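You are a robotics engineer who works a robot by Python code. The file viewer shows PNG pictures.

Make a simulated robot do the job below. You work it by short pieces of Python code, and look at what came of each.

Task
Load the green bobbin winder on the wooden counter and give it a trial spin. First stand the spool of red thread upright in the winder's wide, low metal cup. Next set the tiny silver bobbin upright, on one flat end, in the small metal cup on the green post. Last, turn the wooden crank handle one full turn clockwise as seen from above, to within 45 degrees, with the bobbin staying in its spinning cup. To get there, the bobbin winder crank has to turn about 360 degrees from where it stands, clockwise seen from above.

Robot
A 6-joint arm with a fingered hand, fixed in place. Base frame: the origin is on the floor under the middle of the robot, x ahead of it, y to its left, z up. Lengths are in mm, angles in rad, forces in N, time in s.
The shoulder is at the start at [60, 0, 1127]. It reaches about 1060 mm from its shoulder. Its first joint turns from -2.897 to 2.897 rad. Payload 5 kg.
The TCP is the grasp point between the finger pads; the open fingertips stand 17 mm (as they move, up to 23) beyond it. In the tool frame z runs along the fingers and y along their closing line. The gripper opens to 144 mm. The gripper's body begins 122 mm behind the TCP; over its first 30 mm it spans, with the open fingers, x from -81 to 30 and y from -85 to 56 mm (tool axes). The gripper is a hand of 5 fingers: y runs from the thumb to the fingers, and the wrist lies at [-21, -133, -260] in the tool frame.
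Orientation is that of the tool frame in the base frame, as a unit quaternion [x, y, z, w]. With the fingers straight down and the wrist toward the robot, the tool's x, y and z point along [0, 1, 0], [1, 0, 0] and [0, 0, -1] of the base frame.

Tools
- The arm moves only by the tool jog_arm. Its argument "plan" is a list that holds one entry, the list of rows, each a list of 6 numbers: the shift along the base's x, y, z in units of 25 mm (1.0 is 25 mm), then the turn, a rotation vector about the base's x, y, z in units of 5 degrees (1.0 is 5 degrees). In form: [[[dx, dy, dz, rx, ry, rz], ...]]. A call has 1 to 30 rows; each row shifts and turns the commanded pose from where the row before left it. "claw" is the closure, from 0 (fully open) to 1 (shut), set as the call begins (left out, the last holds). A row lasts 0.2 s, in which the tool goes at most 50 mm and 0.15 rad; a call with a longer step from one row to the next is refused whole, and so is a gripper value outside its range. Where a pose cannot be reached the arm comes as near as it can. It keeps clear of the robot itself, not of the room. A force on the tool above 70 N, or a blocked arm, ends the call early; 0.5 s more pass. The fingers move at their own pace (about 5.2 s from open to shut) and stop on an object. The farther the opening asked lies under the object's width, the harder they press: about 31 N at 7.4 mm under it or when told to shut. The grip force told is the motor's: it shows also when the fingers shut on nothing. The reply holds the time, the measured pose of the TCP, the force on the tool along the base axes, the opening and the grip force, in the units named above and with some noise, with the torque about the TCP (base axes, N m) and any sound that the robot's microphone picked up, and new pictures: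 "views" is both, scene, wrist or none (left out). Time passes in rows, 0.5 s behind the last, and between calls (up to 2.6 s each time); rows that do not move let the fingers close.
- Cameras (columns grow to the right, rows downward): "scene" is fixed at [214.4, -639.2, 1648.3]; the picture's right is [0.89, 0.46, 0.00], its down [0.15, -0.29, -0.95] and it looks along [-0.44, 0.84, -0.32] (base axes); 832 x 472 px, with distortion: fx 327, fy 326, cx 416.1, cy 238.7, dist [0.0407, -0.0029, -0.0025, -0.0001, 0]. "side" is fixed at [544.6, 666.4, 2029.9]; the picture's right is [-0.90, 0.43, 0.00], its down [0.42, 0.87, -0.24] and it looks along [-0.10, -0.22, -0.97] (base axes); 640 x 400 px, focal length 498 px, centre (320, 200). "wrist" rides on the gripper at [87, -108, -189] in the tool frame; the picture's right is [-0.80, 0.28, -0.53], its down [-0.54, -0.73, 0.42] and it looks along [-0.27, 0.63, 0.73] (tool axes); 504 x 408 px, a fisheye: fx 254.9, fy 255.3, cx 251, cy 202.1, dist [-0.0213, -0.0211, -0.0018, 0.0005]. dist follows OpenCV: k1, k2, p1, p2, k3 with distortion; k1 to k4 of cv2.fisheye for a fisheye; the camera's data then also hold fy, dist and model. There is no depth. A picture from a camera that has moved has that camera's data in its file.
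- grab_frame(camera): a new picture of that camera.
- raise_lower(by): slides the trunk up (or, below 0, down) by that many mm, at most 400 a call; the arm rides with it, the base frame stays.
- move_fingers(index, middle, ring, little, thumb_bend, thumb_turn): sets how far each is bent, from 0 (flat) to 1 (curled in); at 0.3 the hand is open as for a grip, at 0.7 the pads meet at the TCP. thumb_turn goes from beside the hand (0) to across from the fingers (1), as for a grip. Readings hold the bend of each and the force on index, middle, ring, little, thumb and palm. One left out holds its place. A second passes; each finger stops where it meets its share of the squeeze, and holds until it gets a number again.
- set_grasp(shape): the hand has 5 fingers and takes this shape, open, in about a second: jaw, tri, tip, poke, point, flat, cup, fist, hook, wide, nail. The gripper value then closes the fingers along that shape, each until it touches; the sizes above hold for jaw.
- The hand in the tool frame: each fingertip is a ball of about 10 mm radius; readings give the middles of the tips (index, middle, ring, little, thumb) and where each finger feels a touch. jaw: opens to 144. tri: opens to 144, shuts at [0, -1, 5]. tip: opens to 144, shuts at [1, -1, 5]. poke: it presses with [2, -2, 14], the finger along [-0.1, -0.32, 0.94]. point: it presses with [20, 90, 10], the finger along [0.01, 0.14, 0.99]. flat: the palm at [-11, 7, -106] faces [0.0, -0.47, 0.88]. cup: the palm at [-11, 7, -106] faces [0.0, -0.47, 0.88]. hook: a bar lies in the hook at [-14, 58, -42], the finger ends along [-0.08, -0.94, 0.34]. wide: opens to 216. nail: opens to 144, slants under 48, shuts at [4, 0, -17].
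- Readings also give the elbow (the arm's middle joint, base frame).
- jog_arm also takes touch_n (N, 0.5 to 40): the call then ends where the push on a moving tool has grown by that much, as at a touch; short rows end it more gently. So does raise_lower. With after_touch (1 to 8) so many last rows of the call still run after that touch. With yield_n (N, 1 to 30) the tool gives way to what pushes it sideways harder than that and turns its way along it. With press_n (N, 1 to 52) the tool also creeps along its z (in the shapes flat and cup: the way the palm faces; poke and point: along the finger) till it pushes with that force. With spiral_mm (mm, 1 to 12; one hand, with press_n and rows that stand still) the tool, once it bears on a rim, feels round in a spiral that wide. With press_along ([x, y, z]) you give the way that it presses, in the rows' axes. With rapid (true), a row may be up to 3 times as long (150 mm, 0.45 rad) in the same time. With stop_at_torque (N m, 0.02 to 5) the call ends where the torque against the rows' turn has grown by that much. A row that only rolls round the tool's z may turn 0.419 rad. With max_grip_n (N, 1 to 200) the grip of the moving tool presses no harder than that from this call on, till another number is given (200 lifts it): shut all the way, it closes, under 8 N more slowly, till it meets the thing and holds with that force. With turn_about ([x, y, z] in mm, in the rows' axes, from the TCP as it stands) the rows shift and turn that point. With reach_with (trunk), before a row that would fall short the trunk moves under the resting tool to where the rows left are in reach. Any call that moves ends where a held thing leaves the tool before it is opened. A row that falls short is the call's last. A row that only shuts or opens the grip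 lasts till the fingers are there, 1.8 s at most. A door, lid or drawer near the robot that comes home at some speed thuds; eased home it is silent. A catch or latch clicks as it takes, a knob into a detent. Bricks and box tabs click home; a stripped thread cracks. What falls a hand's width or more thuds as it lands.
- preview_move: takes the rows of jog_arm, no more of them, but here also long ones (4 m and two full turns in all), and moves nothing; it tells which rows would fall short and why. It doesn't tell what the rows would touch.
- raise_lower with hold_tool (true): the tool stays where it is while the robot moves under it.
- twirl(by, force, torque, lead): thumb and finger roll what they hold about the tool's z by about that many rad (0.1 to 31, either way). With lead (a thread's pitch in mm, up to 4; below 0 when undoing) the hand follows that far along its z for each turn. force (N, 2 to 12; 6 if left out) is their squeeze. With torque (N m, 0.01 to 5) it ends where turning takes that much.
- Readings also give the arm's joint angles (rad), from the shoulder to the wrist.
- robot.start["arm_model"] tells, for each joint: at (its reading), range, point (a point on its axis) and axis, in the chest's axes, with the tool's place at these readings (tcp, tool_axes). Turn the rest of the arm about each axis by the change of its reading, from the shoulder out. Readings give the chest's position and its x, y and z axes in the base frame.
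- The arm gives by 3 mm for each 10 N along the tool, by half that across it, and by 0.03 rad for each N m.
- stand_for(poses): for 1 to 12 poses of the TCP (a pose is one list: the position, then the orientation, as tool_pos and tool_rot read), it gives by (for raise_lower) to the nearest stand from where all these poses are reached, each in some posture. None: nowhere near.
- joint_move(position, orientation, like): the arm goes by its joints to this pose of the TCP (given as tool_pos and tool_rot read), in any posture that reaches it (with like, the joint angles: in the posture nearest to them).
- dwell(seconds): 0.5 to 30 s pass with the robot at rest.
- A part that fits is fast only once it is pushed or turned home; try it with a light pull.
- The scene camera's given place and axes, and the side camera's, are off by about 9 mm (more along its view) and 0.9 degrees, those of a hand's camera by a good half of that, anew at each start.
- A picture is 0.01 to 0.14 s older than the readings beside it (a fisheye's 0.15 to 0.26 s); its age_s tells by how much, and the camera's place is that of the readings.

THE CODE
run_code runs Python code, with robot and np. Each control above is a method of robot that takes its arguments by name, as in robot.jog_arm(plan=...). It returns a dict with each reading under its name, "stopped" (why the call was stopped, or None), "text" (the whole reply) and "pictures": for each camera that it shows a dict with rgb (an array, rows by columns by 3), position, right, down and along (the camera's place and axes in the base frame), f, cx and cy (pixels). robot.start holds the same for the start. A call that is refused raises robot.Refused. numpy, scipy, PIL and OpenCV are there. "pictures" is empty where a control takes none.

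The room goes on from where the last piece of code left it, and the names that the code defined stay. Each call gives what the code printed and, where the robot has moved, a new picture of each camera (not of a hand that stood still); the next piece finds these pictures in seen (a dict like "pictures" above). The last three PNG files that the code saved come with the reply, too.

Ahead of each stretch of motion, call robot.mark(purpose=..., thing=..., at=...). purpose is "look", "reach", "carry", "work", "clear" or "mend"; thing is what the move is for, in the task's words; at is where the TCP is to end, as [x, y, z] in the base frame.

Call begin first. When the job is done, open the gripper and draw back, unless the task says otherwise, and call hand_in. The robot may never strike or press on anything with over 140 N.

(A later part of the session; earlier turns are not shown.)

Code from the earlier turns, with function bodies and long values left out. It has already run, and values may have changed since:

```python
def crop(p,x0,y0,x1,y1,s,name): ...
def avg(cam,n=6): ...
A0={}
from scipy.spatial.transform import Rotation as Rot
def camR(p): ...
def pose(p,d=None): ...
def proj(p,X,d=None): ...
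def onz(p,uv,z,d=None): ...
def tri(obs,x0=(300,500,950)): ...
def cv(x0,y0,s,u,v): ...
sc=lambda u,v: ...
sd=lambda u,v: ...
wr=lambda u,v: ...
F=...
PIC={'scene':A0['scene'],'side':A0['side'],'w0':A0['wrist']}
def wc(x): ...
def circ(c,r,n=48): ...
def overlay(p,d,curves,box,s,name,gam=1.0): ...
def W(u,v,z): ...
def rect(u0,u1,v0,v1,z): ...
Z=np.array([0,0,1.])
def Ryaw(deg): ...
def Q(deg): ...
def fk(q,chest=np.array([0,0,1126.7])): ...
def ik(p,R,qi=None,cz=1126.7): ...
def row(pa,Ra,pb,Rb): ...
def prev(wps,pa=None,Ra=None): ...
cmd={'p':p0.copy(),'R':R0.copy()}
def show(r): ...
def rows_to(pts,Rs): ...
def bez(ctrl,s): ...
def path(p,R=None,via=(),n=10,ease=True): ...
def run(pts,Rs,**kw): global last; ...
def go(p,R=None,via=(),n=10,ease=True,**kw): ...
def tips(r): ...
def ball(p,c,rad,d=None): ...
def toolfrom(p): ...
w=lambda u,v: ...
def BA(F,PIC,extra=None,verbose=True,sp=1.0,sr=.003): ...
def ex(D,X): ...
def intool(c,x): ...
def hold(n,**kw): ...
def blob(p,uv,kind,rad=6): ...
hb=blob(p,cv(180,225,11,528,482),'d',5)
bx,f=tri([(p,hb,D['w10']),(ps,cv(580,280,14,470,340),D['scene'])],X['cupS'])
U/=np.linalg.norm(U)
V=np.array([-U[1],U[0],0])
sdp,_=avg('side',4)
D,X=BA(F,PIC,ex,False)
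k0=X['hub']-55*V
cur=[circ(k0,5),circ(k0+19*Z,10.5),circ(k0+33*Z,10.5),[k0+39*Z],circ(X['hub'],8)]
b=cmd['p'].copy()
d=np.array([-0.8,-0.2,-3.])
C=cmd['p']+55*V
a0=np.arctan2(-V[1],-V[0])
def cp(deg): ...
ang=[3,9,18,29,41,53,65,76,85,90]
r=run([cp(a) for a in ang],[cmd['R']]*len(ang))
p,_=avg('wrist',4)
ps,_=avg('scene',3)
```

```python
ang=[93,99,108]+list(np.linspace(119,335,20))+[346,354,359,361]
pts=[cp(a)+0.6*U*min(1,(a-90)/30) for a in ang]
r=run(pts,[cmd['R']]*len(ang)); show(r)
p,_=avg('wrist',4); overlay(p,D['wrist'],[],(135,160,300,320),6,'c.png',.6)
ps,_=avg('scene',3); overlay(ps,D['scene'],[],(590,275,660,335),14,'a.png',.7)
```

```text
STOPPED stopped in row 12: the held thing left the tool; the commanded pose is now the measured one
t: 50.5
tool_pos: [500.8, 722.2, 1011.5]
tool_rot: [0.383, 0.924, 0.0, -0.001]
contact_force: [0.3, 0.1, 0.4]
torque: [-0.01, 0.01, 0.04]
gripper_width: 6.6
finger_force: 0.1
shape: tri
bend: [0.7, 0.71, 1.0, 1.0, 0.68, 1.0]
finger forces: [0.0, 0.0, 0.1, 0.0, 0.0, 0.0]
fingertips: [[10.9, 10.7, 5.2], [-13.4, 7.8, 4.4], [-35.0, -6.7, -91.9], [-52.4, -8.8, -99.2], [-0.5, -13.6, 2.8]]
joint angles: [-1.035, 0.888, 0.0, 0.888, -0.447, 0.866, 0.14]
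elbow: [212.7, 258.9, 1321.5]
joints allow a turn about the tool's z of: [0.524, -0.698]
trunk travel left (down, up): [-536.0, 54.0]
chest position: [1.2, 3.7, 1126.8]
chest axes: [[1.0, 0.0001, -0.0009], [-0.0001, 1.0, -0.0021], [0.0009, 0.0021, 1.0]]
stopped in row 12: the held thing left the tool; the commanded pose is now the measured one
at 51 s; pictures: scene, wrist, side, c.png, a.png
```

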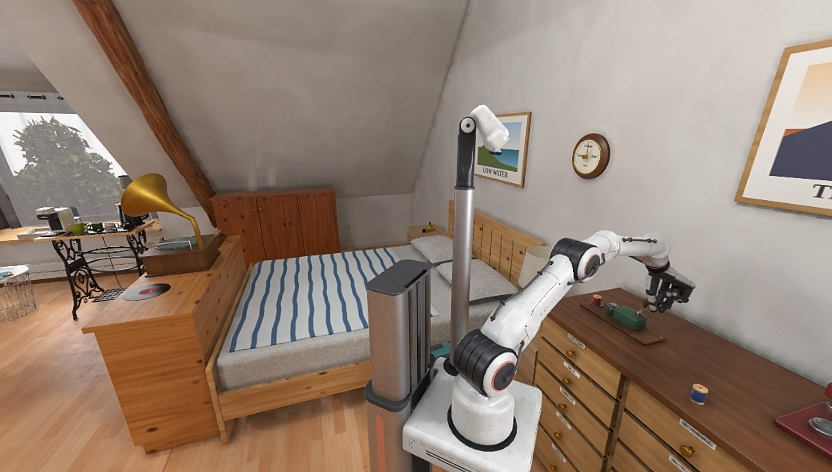

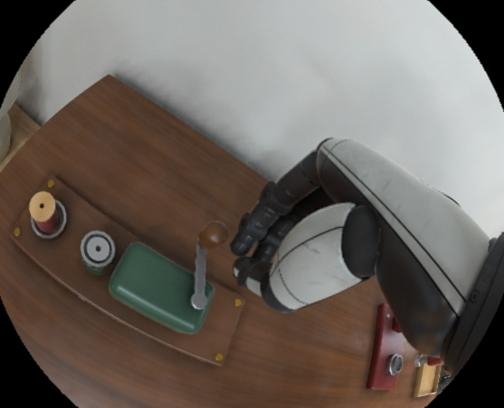

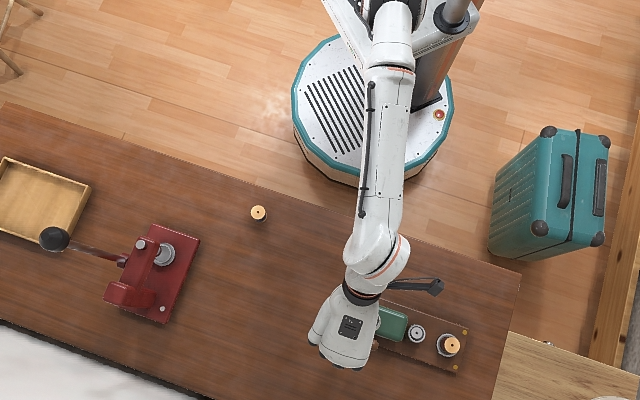

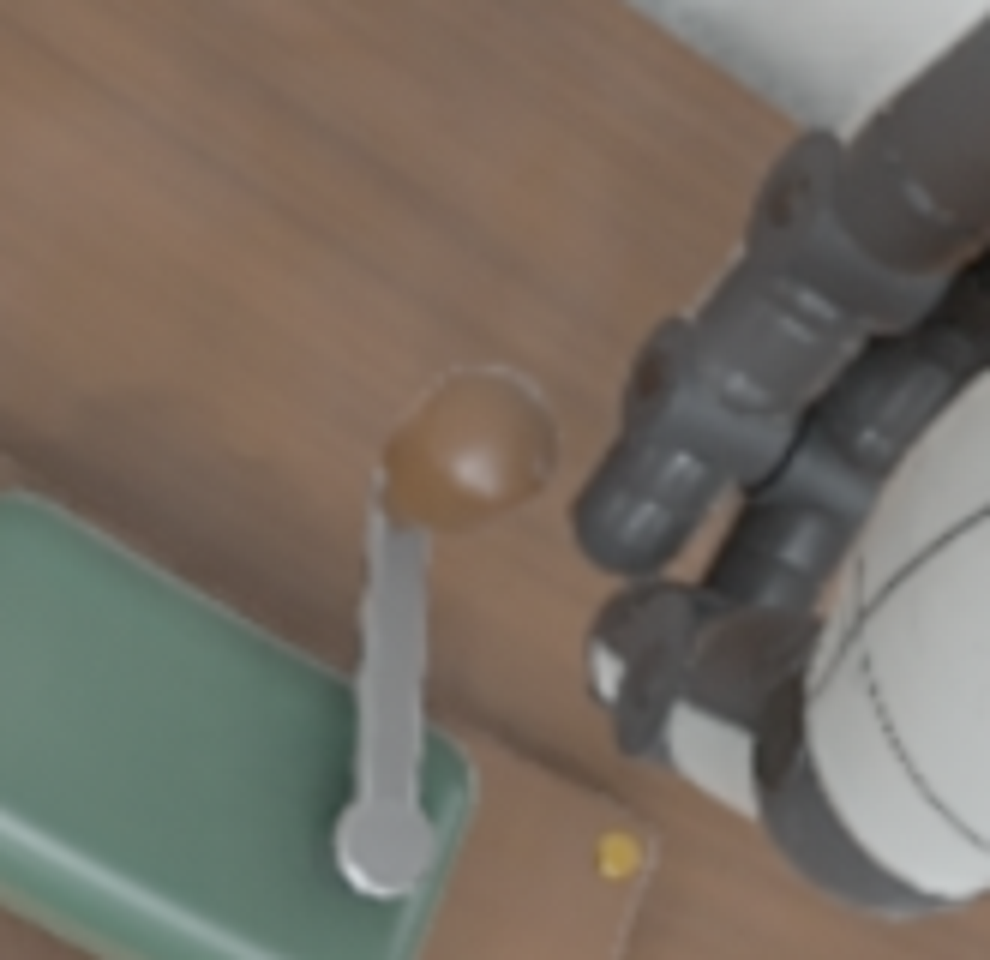

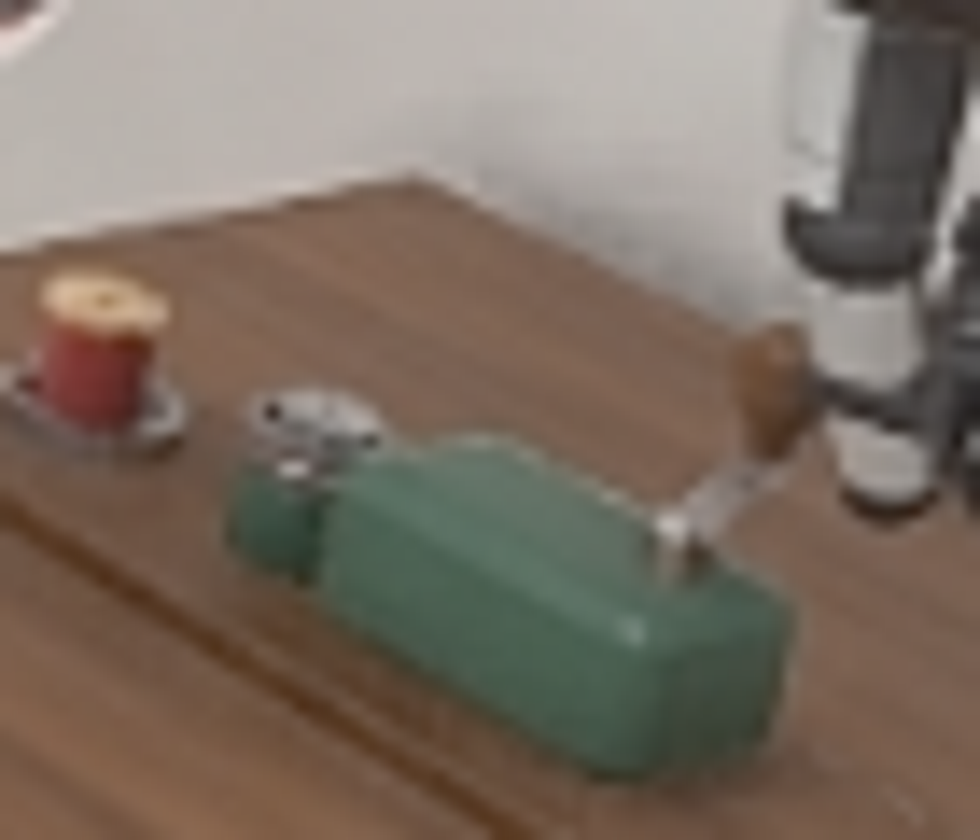

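```python
PIC['w12']=p
for k in ['s1','s2','s3','s4']:
    pr=proj(p,X[k],D['wrist']); F[k]['w12']=blob(p,pr,'y',6); print(k,F[k]['w12']-pr)
F['hub']['w12']=cv(135,160,6,386,843)
D,X=BA(F,PIC,ex,False)
am=onz(p,cv(135,160,6,401,540),X['hub'][2],D['w12']); d=am-X['hub']; done=(np.degrees(a0-np.arctan2(d[1],d[0])))%360
t,R=toolfrom(p); hubc=cmd['p']+R@intool('w12',X['hub'])[0]
print('turned',done,'hub',X['hub'],'hub from reading',hubc,t)
H=np.array([451.3,705.5,1011.])
def fp(deg,rad=55): a=a0-np.radians(deg); return H+rad*np.array([np.cos(a),np.sin(a),0])
st=fp(done-30)-Ryaw(45)@[3,1,0]
robot.mark(purpose='mend',thing='wooden crank handle',at=np.round(st).tolist())
pts,Rs=path(st+43*Z,Ryaw(45),via=[cmd['p']+48*Z,cmd['p']+52*Z],n=8)
Kn=fp(done); tl=np.array(last['fingertips'])[[0,1,4]]; ok=True
for a in pts:
    tw=a+tl@cmd['R'].T; dh=np.linalg.norm((tw-Kn)[:,:2],axis=1).min()-21; dv=a[2]-18-1024; print(a,round(dh,1),round(dv,1)); ok&=(dh>5 or dv>5)
pv=robot.preview_move(plan=[rows_to(pts,Rs)])['text']; print(pv)
assert ok and 'every row' in pv
r=run(pts,Rs); r=robot.set_grasp(shape='poke'); last=r; show(r)
ps,_=avg('scene',3); overlay(ps,D['scene'],[],(590,255,700,335),10,'a.png',.7)
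```

```text
s1 [1.45 0.85]
s2 [1.66 0.64]
s3 [2.6  0.55]
s4 [2.2  0.83]
turned 159.96955777476452 hub [451.76 705.04 984.06] hub from reading [451.47 702.19 985.24] [ 502.8   723.74 1011.1 ]
[ 500.79  722.2  1017.94] 10.7 -24.1
[ 500.64  722.31 1029.74] 10.5 -12.3
[ 499.09  723.34 1044.96] 8.7 3.0
[ 489.79  729.53 1056.82] -2.5 14.8
[ 475.6   738.97 1057.98] -19.5 16.0
[ 462.87  747.44 1056.52] -8.6 14.5
[ 453.14  753.92 1054.94] -12.7 12.9
[ 447.83  757.45 1054.  ] -9.2 12.0
every row is in reach
fingertips at the last pose, as now bent (base frame): [[448.0, 774.0, 1049.0], [462.0, 755.0, 1050.0], [466.0, 726.0, 1139.0], [477.0, 713.0, 1148.0], [438.0, 747.0, 1051.0]]
t: 54.4
tool_pos: [449.4, 756.4, 1054.5]
tool_rot: [0.384, 0.923, -0.001, -0.001]
contact_force: [-0.9, -0.1, 0.1]
torque: [0.01, -0.05, -0.02]
gripper_width: 0.0
finger_force: 0.1
shape: poke
bend: [0.66, 0.9, 0.93, 0.92, 1.0, 0.96]
finger forces: [0.0, 0.1, 0.1, 0.1, 0.1, 0.0]
fingertips: [[2.2, 9.5, 7.1], [-12.8, -4.8, -59.1], [-35.3, -10.3, -73.8], [-54.7, -12.4, -79.5], [14.3, 0.1, -55.1]]
joint angles: [-1.124, 0.908, 0.0, 0.75, -0.539, 1.031, 0.169]
elbow: [190.8, 273.2, 1314.9]
trunk travel left (down, up): [-536.0, 54.0]
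chest position: [0.9, 4.1, 1126.8]
chest axes: [[1.0, 0.0, -0.0006], [0.0, 1.0, -0.0025], [0.0006, 0.0025, 1.0]]
at 54 s; pictures: scene, wrist, side, a.png
```

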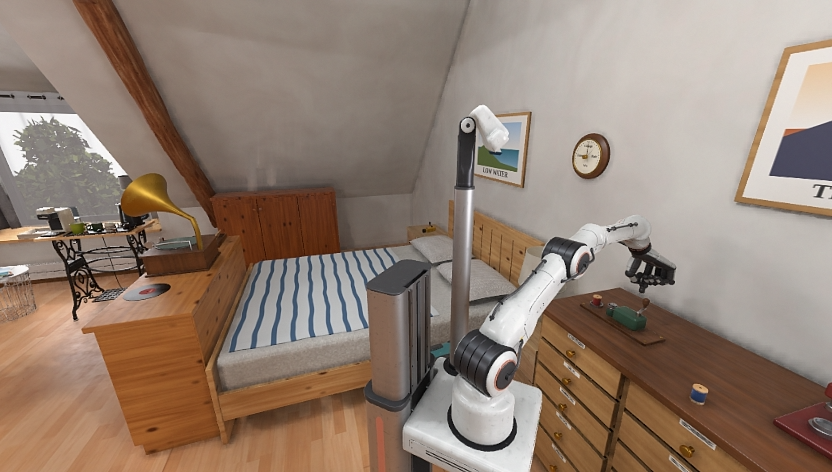

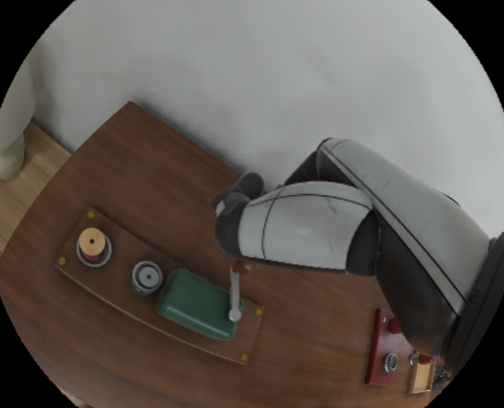

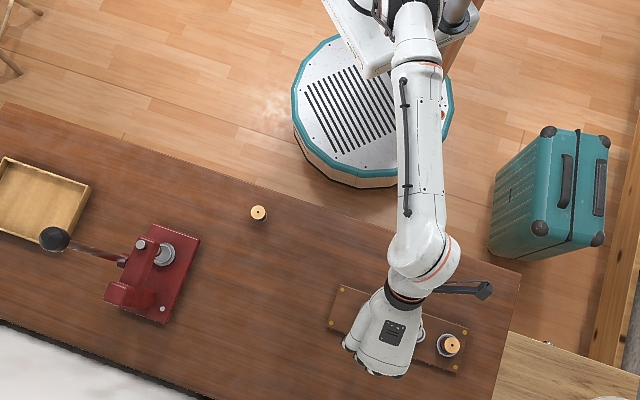

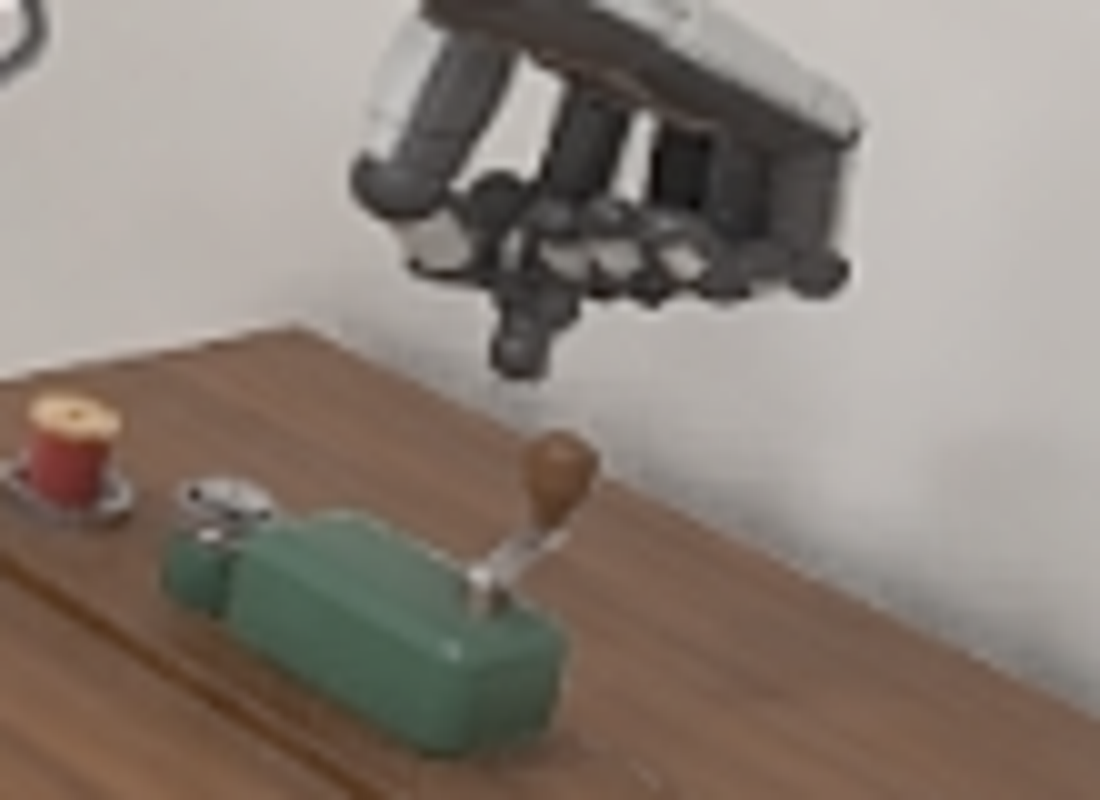

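```python
p,_=avg('wrist',5); PIC['w13']=p
for k in ['s1','s2','s3','s4']:
    pr=proj(p,X[k],D['wrist']); F[k]['w13']=blob(p,pr,'y',6)
D,X=BA(F,PIC,ex,False)
t,R=toolfrom(p); hubc=cmd['p']+R@intool('w13',X['hub'])[0]; print(hubc)
H=np.r_[(hubc[:2]+[448.6,703.7])/2,1014.]; assert np.linalg.norm(hubc[:2]-H[:2])<2.5
offp=Ryaw(45)@[2.2,9.0,0]
st=fp(done-29)-offp
r=go(st,via=[st+35*Z],n=6); show(r)
ps,_=avg('scene',3); tp=tips(r); overlay(ps,D['scene'],[ball(ps,tp[0]+[1.5,2.3,0],8.5)],(590,255,700,335),10,'a.png',.7)
```

```text
[451.01 705.83 983.58]
t: 55.9
tool_pos: [442.9, 752.2, 1015.0]
tool_rot: [0.384, 0.923, -0.001, -0.001]
contact_force: [-0.2, -0.1, -0.3]
torque: [0.0, 0.02, -0.01]
gripper_width: 0.0
finger_force: 0.0
shape: poke
bend: [0.71, 0.93, 0.95, 0.96, 1.0, 1.0]
finger forces: [0.0, 0.1, 0.1, 0.0, 0.0, 0.0]
fingertips: [[4.3, -0.6, 4.5], [-12.6, -4.8, -67.5], [-34.8, -10.0, -77.6], [-53.1, -12.2, -87.7], [9.1, -3.7, -58.3]]
joint angles: [-1.129, 0.883, 0.0, 0.89, -0.532, 0.902, 0.257]
elbow: [188.7, 273.0, 1319.5]
joints allow a turn about the tool's z of: [0.524, -0.873]
trunk travel left (down, up): [-536.0, 54.0]
chest position: [0.9, 4.2, 1126.8]
chest axes: [[1.0, 0.0, -0.0007], [0.0, 1.0, -0.0026], [0.0007, 0.0026, 1.0]]
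at 56 s; pictures: scene, wrist, side, a.png
```

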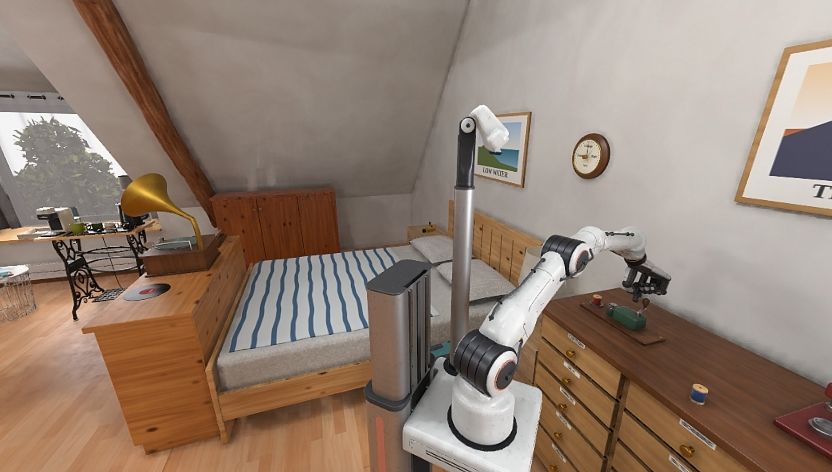

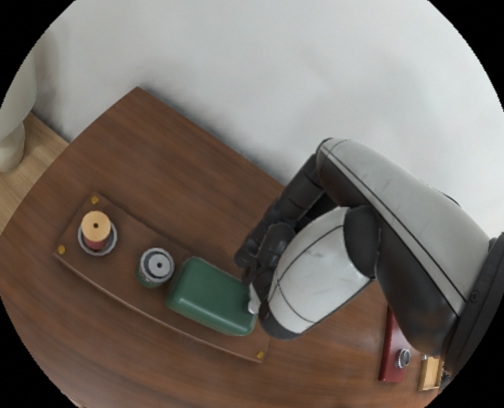

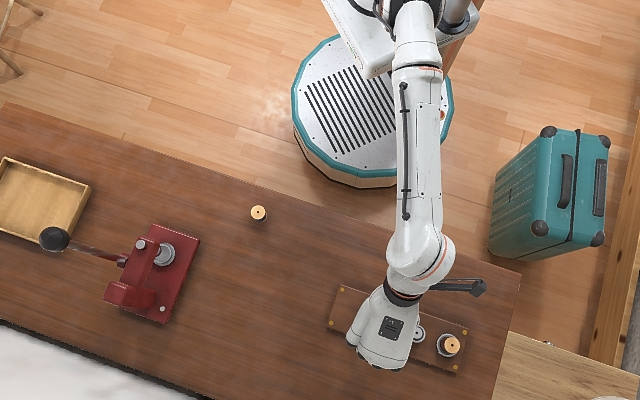

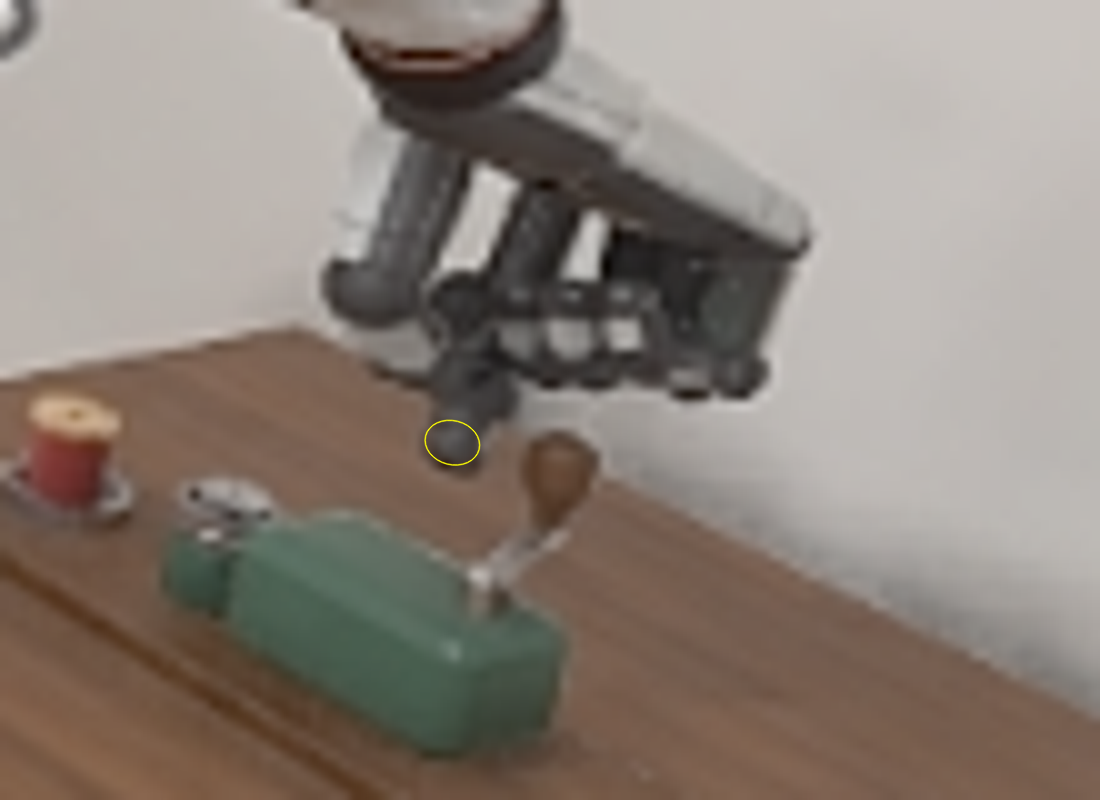

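```python
offp=Ryaw(45)@[3.8,0,0]; d=cmd['p']+offp-H; an=np.degrees(a0-np.arctan2(d[1],d[0]))%360; r0=np.linalg.norm(d[:2]); print(an,r0)
ang=[an+3,an+9]+list(np.linspace(an+17,320,19))+[329,336,340,342]
rad=[r0+(58.5-r0)*min(1,(i+1)/2.5) for i in range(len(ang))]
pts=[fp(a,q)-offp for a,q in zip(ang,rad)]
pv=robot.preview_move(plan=[rows_to(pts,[cmd['R']]*len(pts))])['text']; assert 'every row' in pv
robot.mark(purpose='work',thing='wooden crank handle',at=np.round(pts[-1]).tolist())
r=run(pts,[cmd['R']]*len(pts)); show(r)
ps,_=avg('scene',3); k0=X['hub']-55*V; overlay(ps,D['scene'],[circ(k0+33*Z,10.5)],(580,265,680,340),10,'a.png',.7)
p,_=avg('wrist',4); overlay(p,D['wrist'],[],(70,120,300,320),5,'c.png',.6)
```

```text
122.10249610020017 50.92414286011732
t: 61.4
tool_pos: [426.5, 648.2, 1014.2]
tool_rot: [0.384, 0.923, -0.001, -0.001]
contact_force: [1.0, -1.4, 0.0]
torque: [-0.01, 0.02, 0.02]
gripper_width: 0.0
finger_force: 0.1
shape: poke
bend: [0.71, 0.93, 0.95, 0.96, 1.0, 1.0]
finger forces: [1.6, 0.1, 0.1, 0.0, 0.1, 0.0]
fingertips: [[3.2, 1.3, 4.5], [-12.6, -4.8, -67.5], [-34.8, -10.0, -77.6], [-53.1, -12.2, -87.7], [8.9, -4.5, -57.5]]
touch: [[12.4, 2.8, -2.0], -, -, -, -]
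joint angles: [-1.08, 0.552, 0.0, 1.44, -0.506, 0.641, 0.368]
elbow: [163.1, 193.7, 1409.0]
joints allow a turn about the tool's z of: [1.396, -1.571]
trunk travel left (down, up): [-536.0, 54.0]
chest position: [1.4, 2.0, 1126.7]
chest axes: [[1.0, 0.0, -0.0006], [0.0, 1.0, -0.002], [0.0006, 0.002, 1.0]]
at 61 s; pictures: scene, wrist, side, a.png, c.png
```

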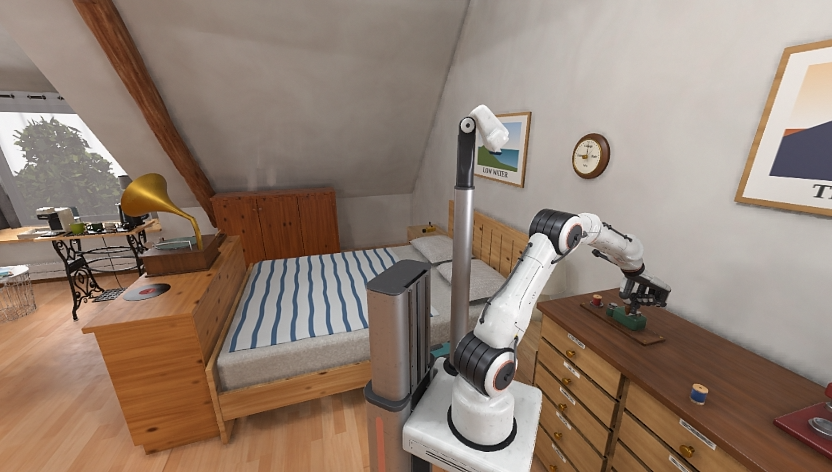

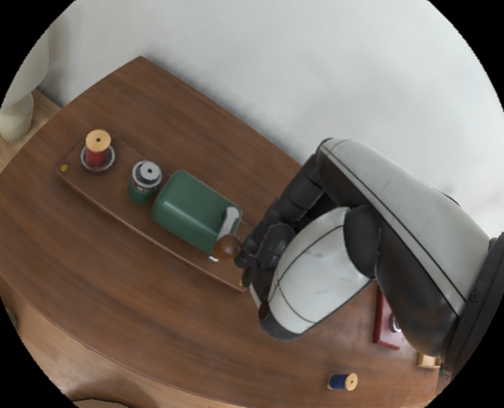

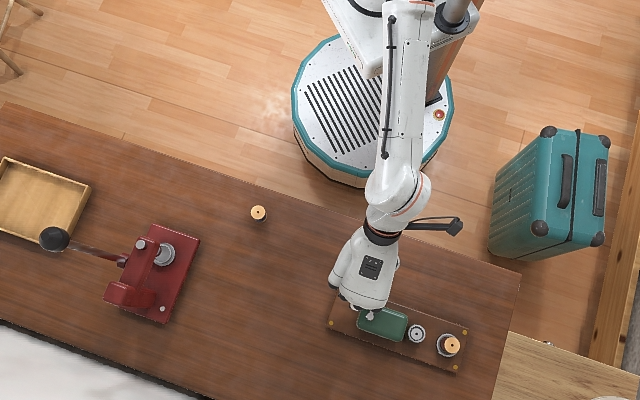

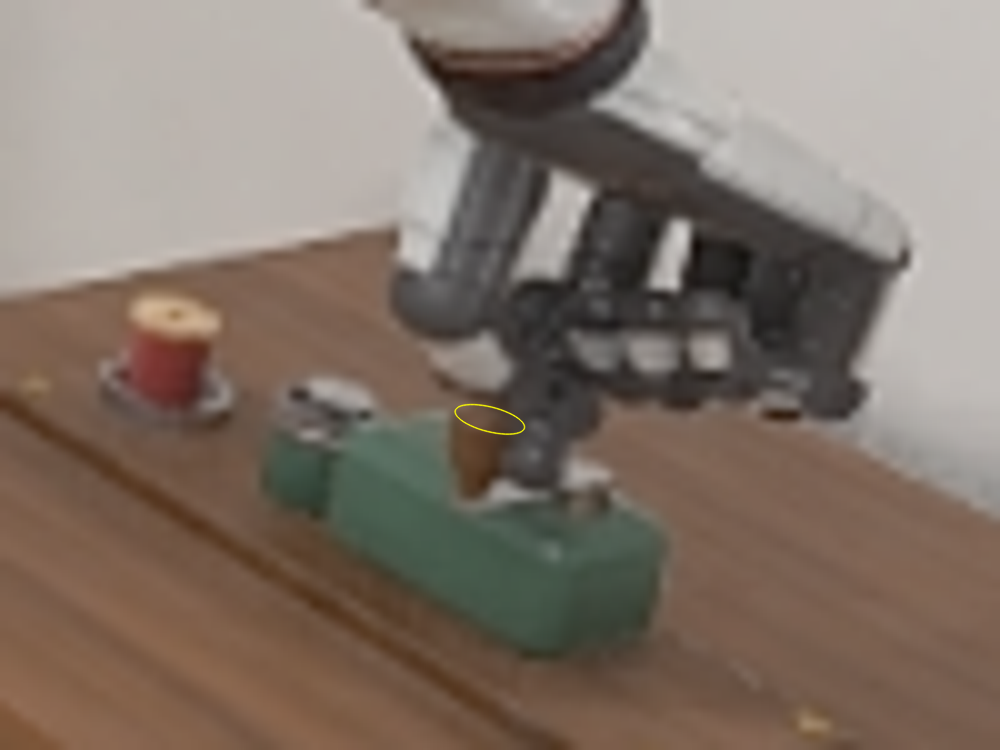

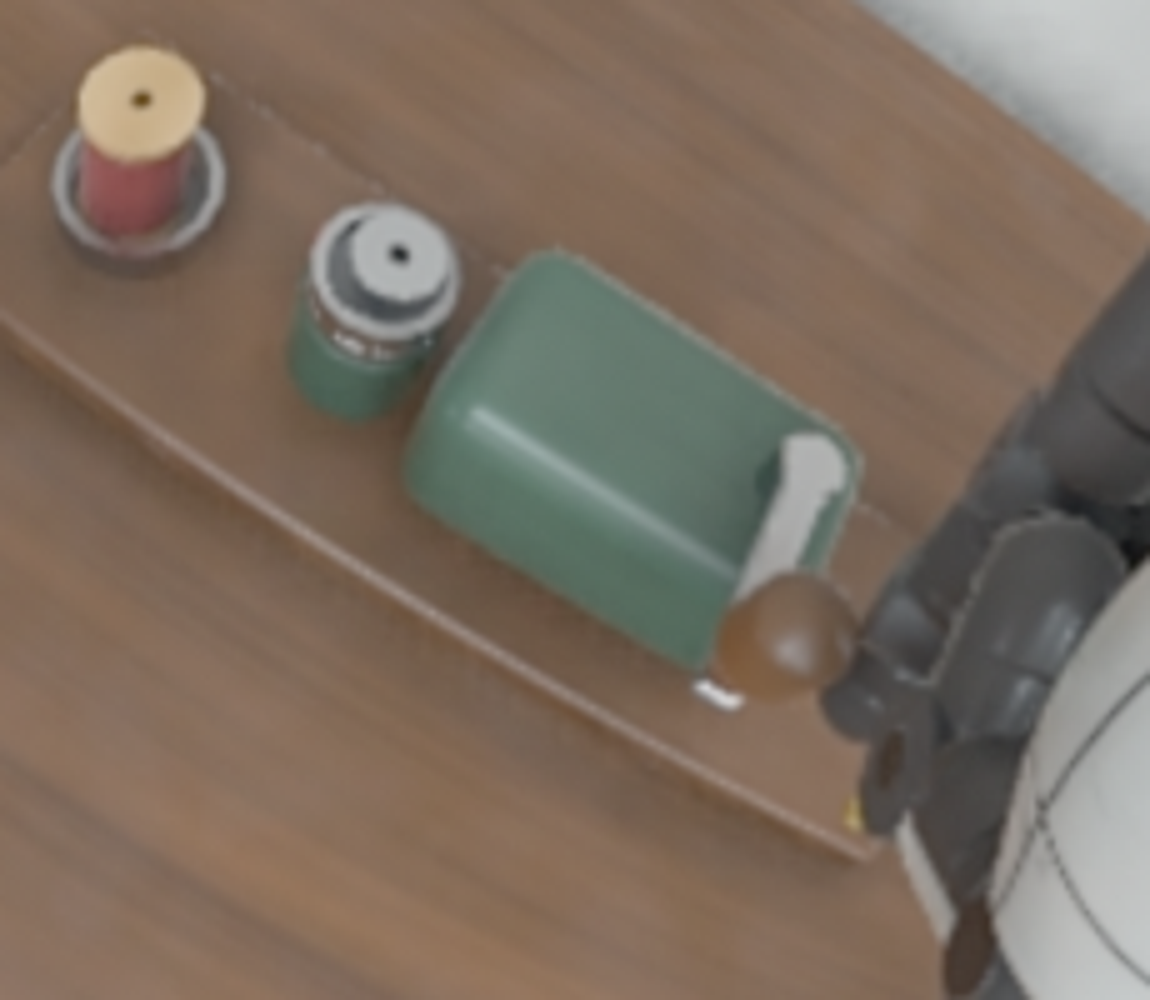

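```python
b=cmd['p'].copy(); e=np.array([385,545,1150.])
robot.mark(purpose='clear',thing='wooden crank handle',at=e.tolist())
r=go(e,via=[b+22*U-8*V+22*Z,b+25*U-25*V+95*Z],n=9,claw=0.0)
if r['gripper_width']<20: r=robot.set_grasp(shape='jaw')
show(r)
sdp,_=avg('side',5); ps,_=avg('scene',4)
k0=X['hub']-55*V
overlay(sdp,D['side'],[circ(k0+33*Z,10.5)],(320,255,480,385),7,'a.png')
overlay(ps,D['scene'],[],(580,280,670,345),12,'b.png',.7)
print('blue shift px',blob(sdp,F['blue']['side'],'d',2.5)-blob(A0['side'],F['blue']['side'],'d',2.5))
print('screw shift px',[blob(sdp,F[k]['side'],'y',4)-blob(A0['side'],F[k]['side'],'y',4) for k in ['s2','s3','s4']])
print('bobbin off cup',onz(sdp,blob(sdp,F['bob2']['side'],'d',2.5),X['bob2'][2],D['side'])-X['cupS'],'spool off cup',onz(sdp,blob(sdp,F['red2']['side'],'d',2.5),X['red2'][2],D['side'])-X['cupW'])
p,_=avg('wrist',4); crop(p,90,110,270,250,6,'c.png')
```

```text
t: 64.6
tool_pos: [385.8, 545.2, 1151.4]
tool_rot: [0.383, 0.924, -0.001, 0.0]
contact_force: [-0.3, -0.8, -0.2]
torque: [0.0, -0.01, 0.0]
gripper_width: 132.9
finger_force: 0.1
shape: jaw
bend: [0.31, 0.35, 0.33, 0.39, 0.33, 0.98]
finger forces: [0.0, 0.1, 0.1, 0.1, 0.1, 0.1]
fingertips: [[6.0, 80.0, 4.2], [-16.1, 71.7, 6.5], [-39.2, 76.6, 2.1], [-61.2, 69.7, -21.0], [1.0, -78.6, 4.2]]
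joint angles: [-1.052, 0.147, 0.0, 1.663, -0.461, 0.836, 0.182]
elbow: [104.0, 76.5, 1470.5]
trunk travel left (down, up): [-536.0, 54.0]
chest position: [1.1, 1.7, 1126.7]
chest axes: [[1.0, 0.0, -0.0004], [0.0, 1.0, -0.0017], [0.0004, 0.0017, 1.0]]
blue shift px [0. 0.]
screw shift px [array([0.02, 0.03]), array([0.  , 0.03]), array([-0.01,  0.  ])]
bobbin off cup [1.55 0.04 5.18] spool off cup [-1.82 -0.88 33.3 ]
at 68 s; pictures: scene, wrist, side, a.png, b.png, c.png
```

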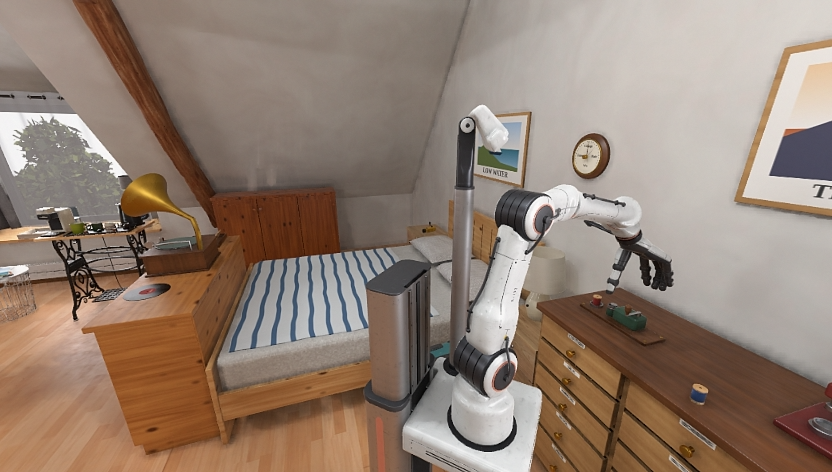

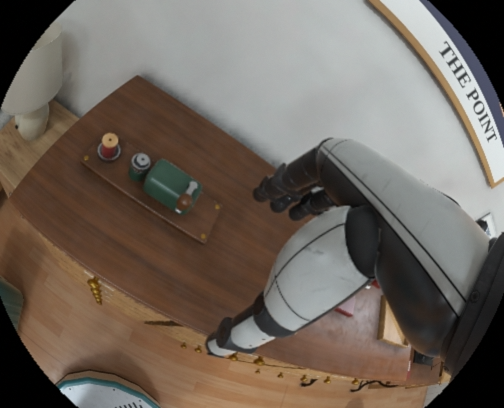

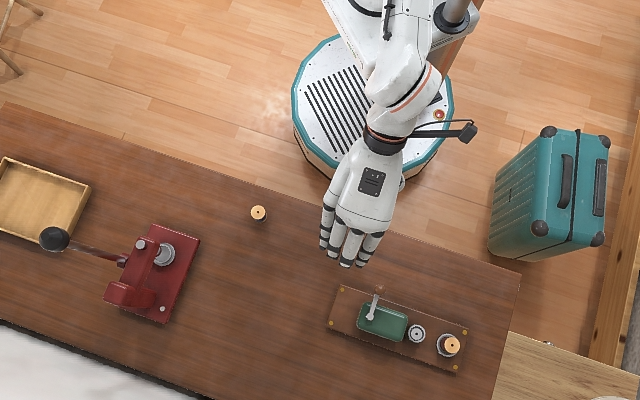

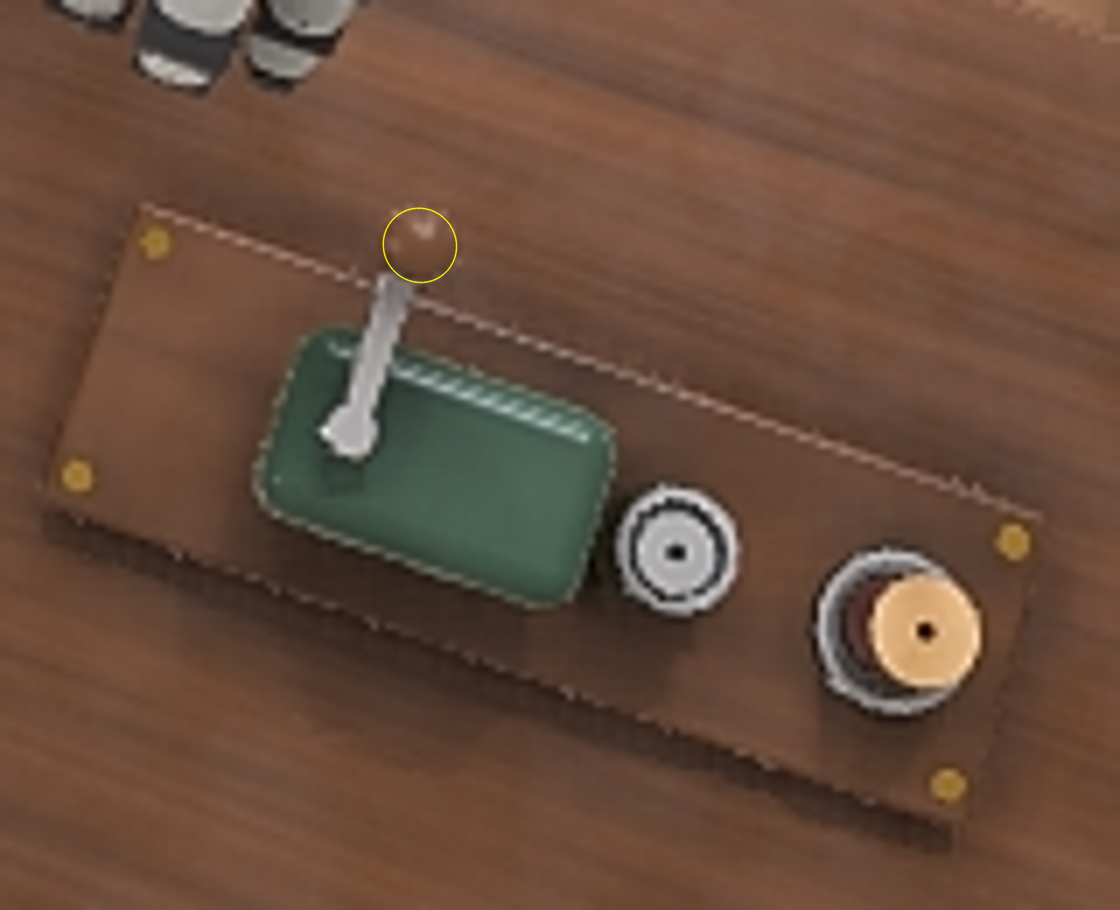

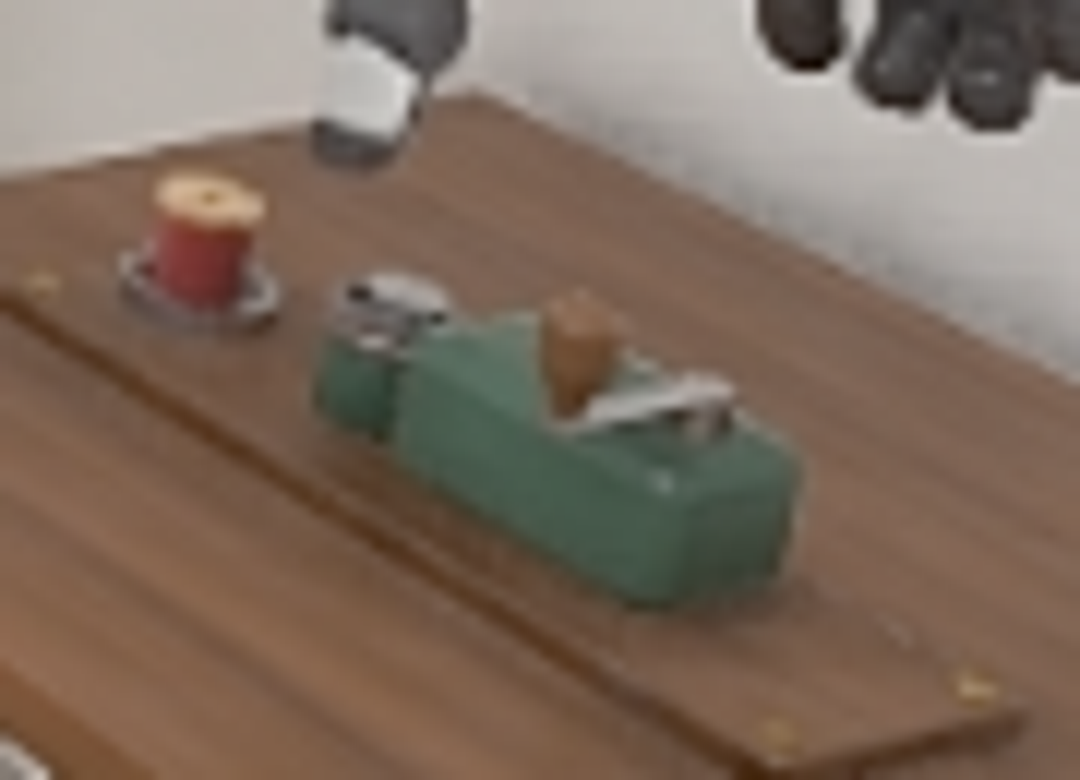

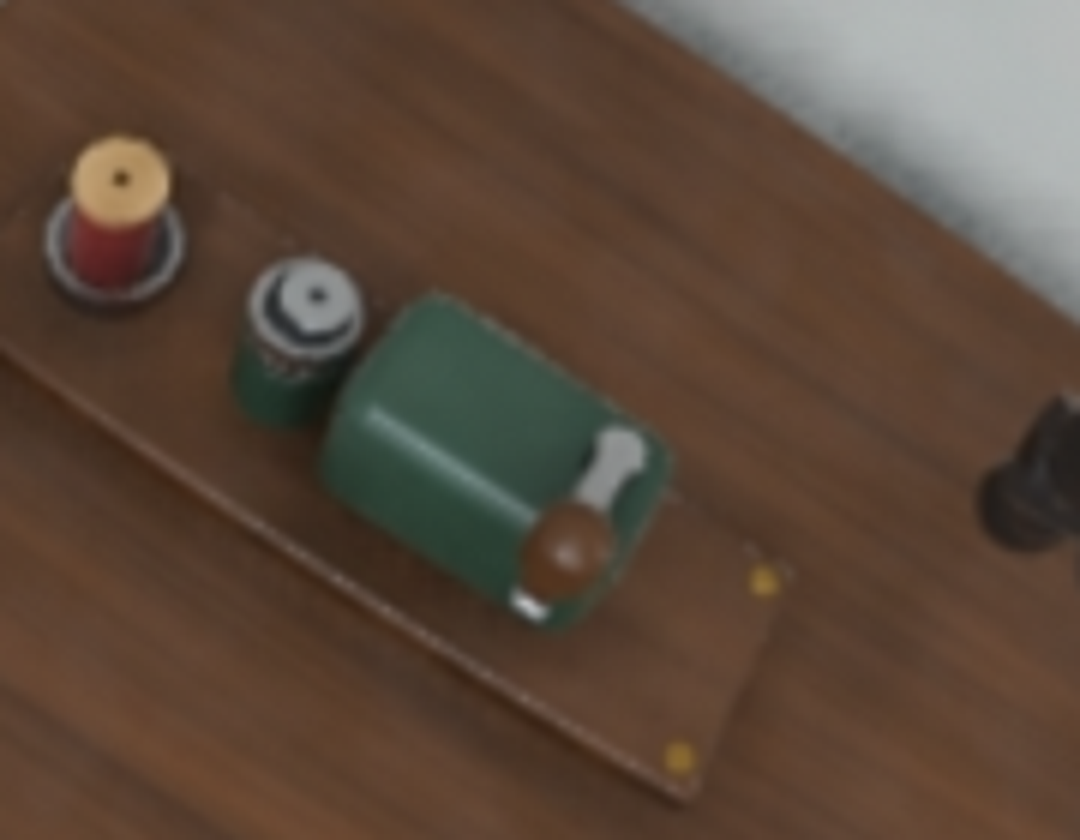

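Request:
hand_in()

```text
Handed in.
```

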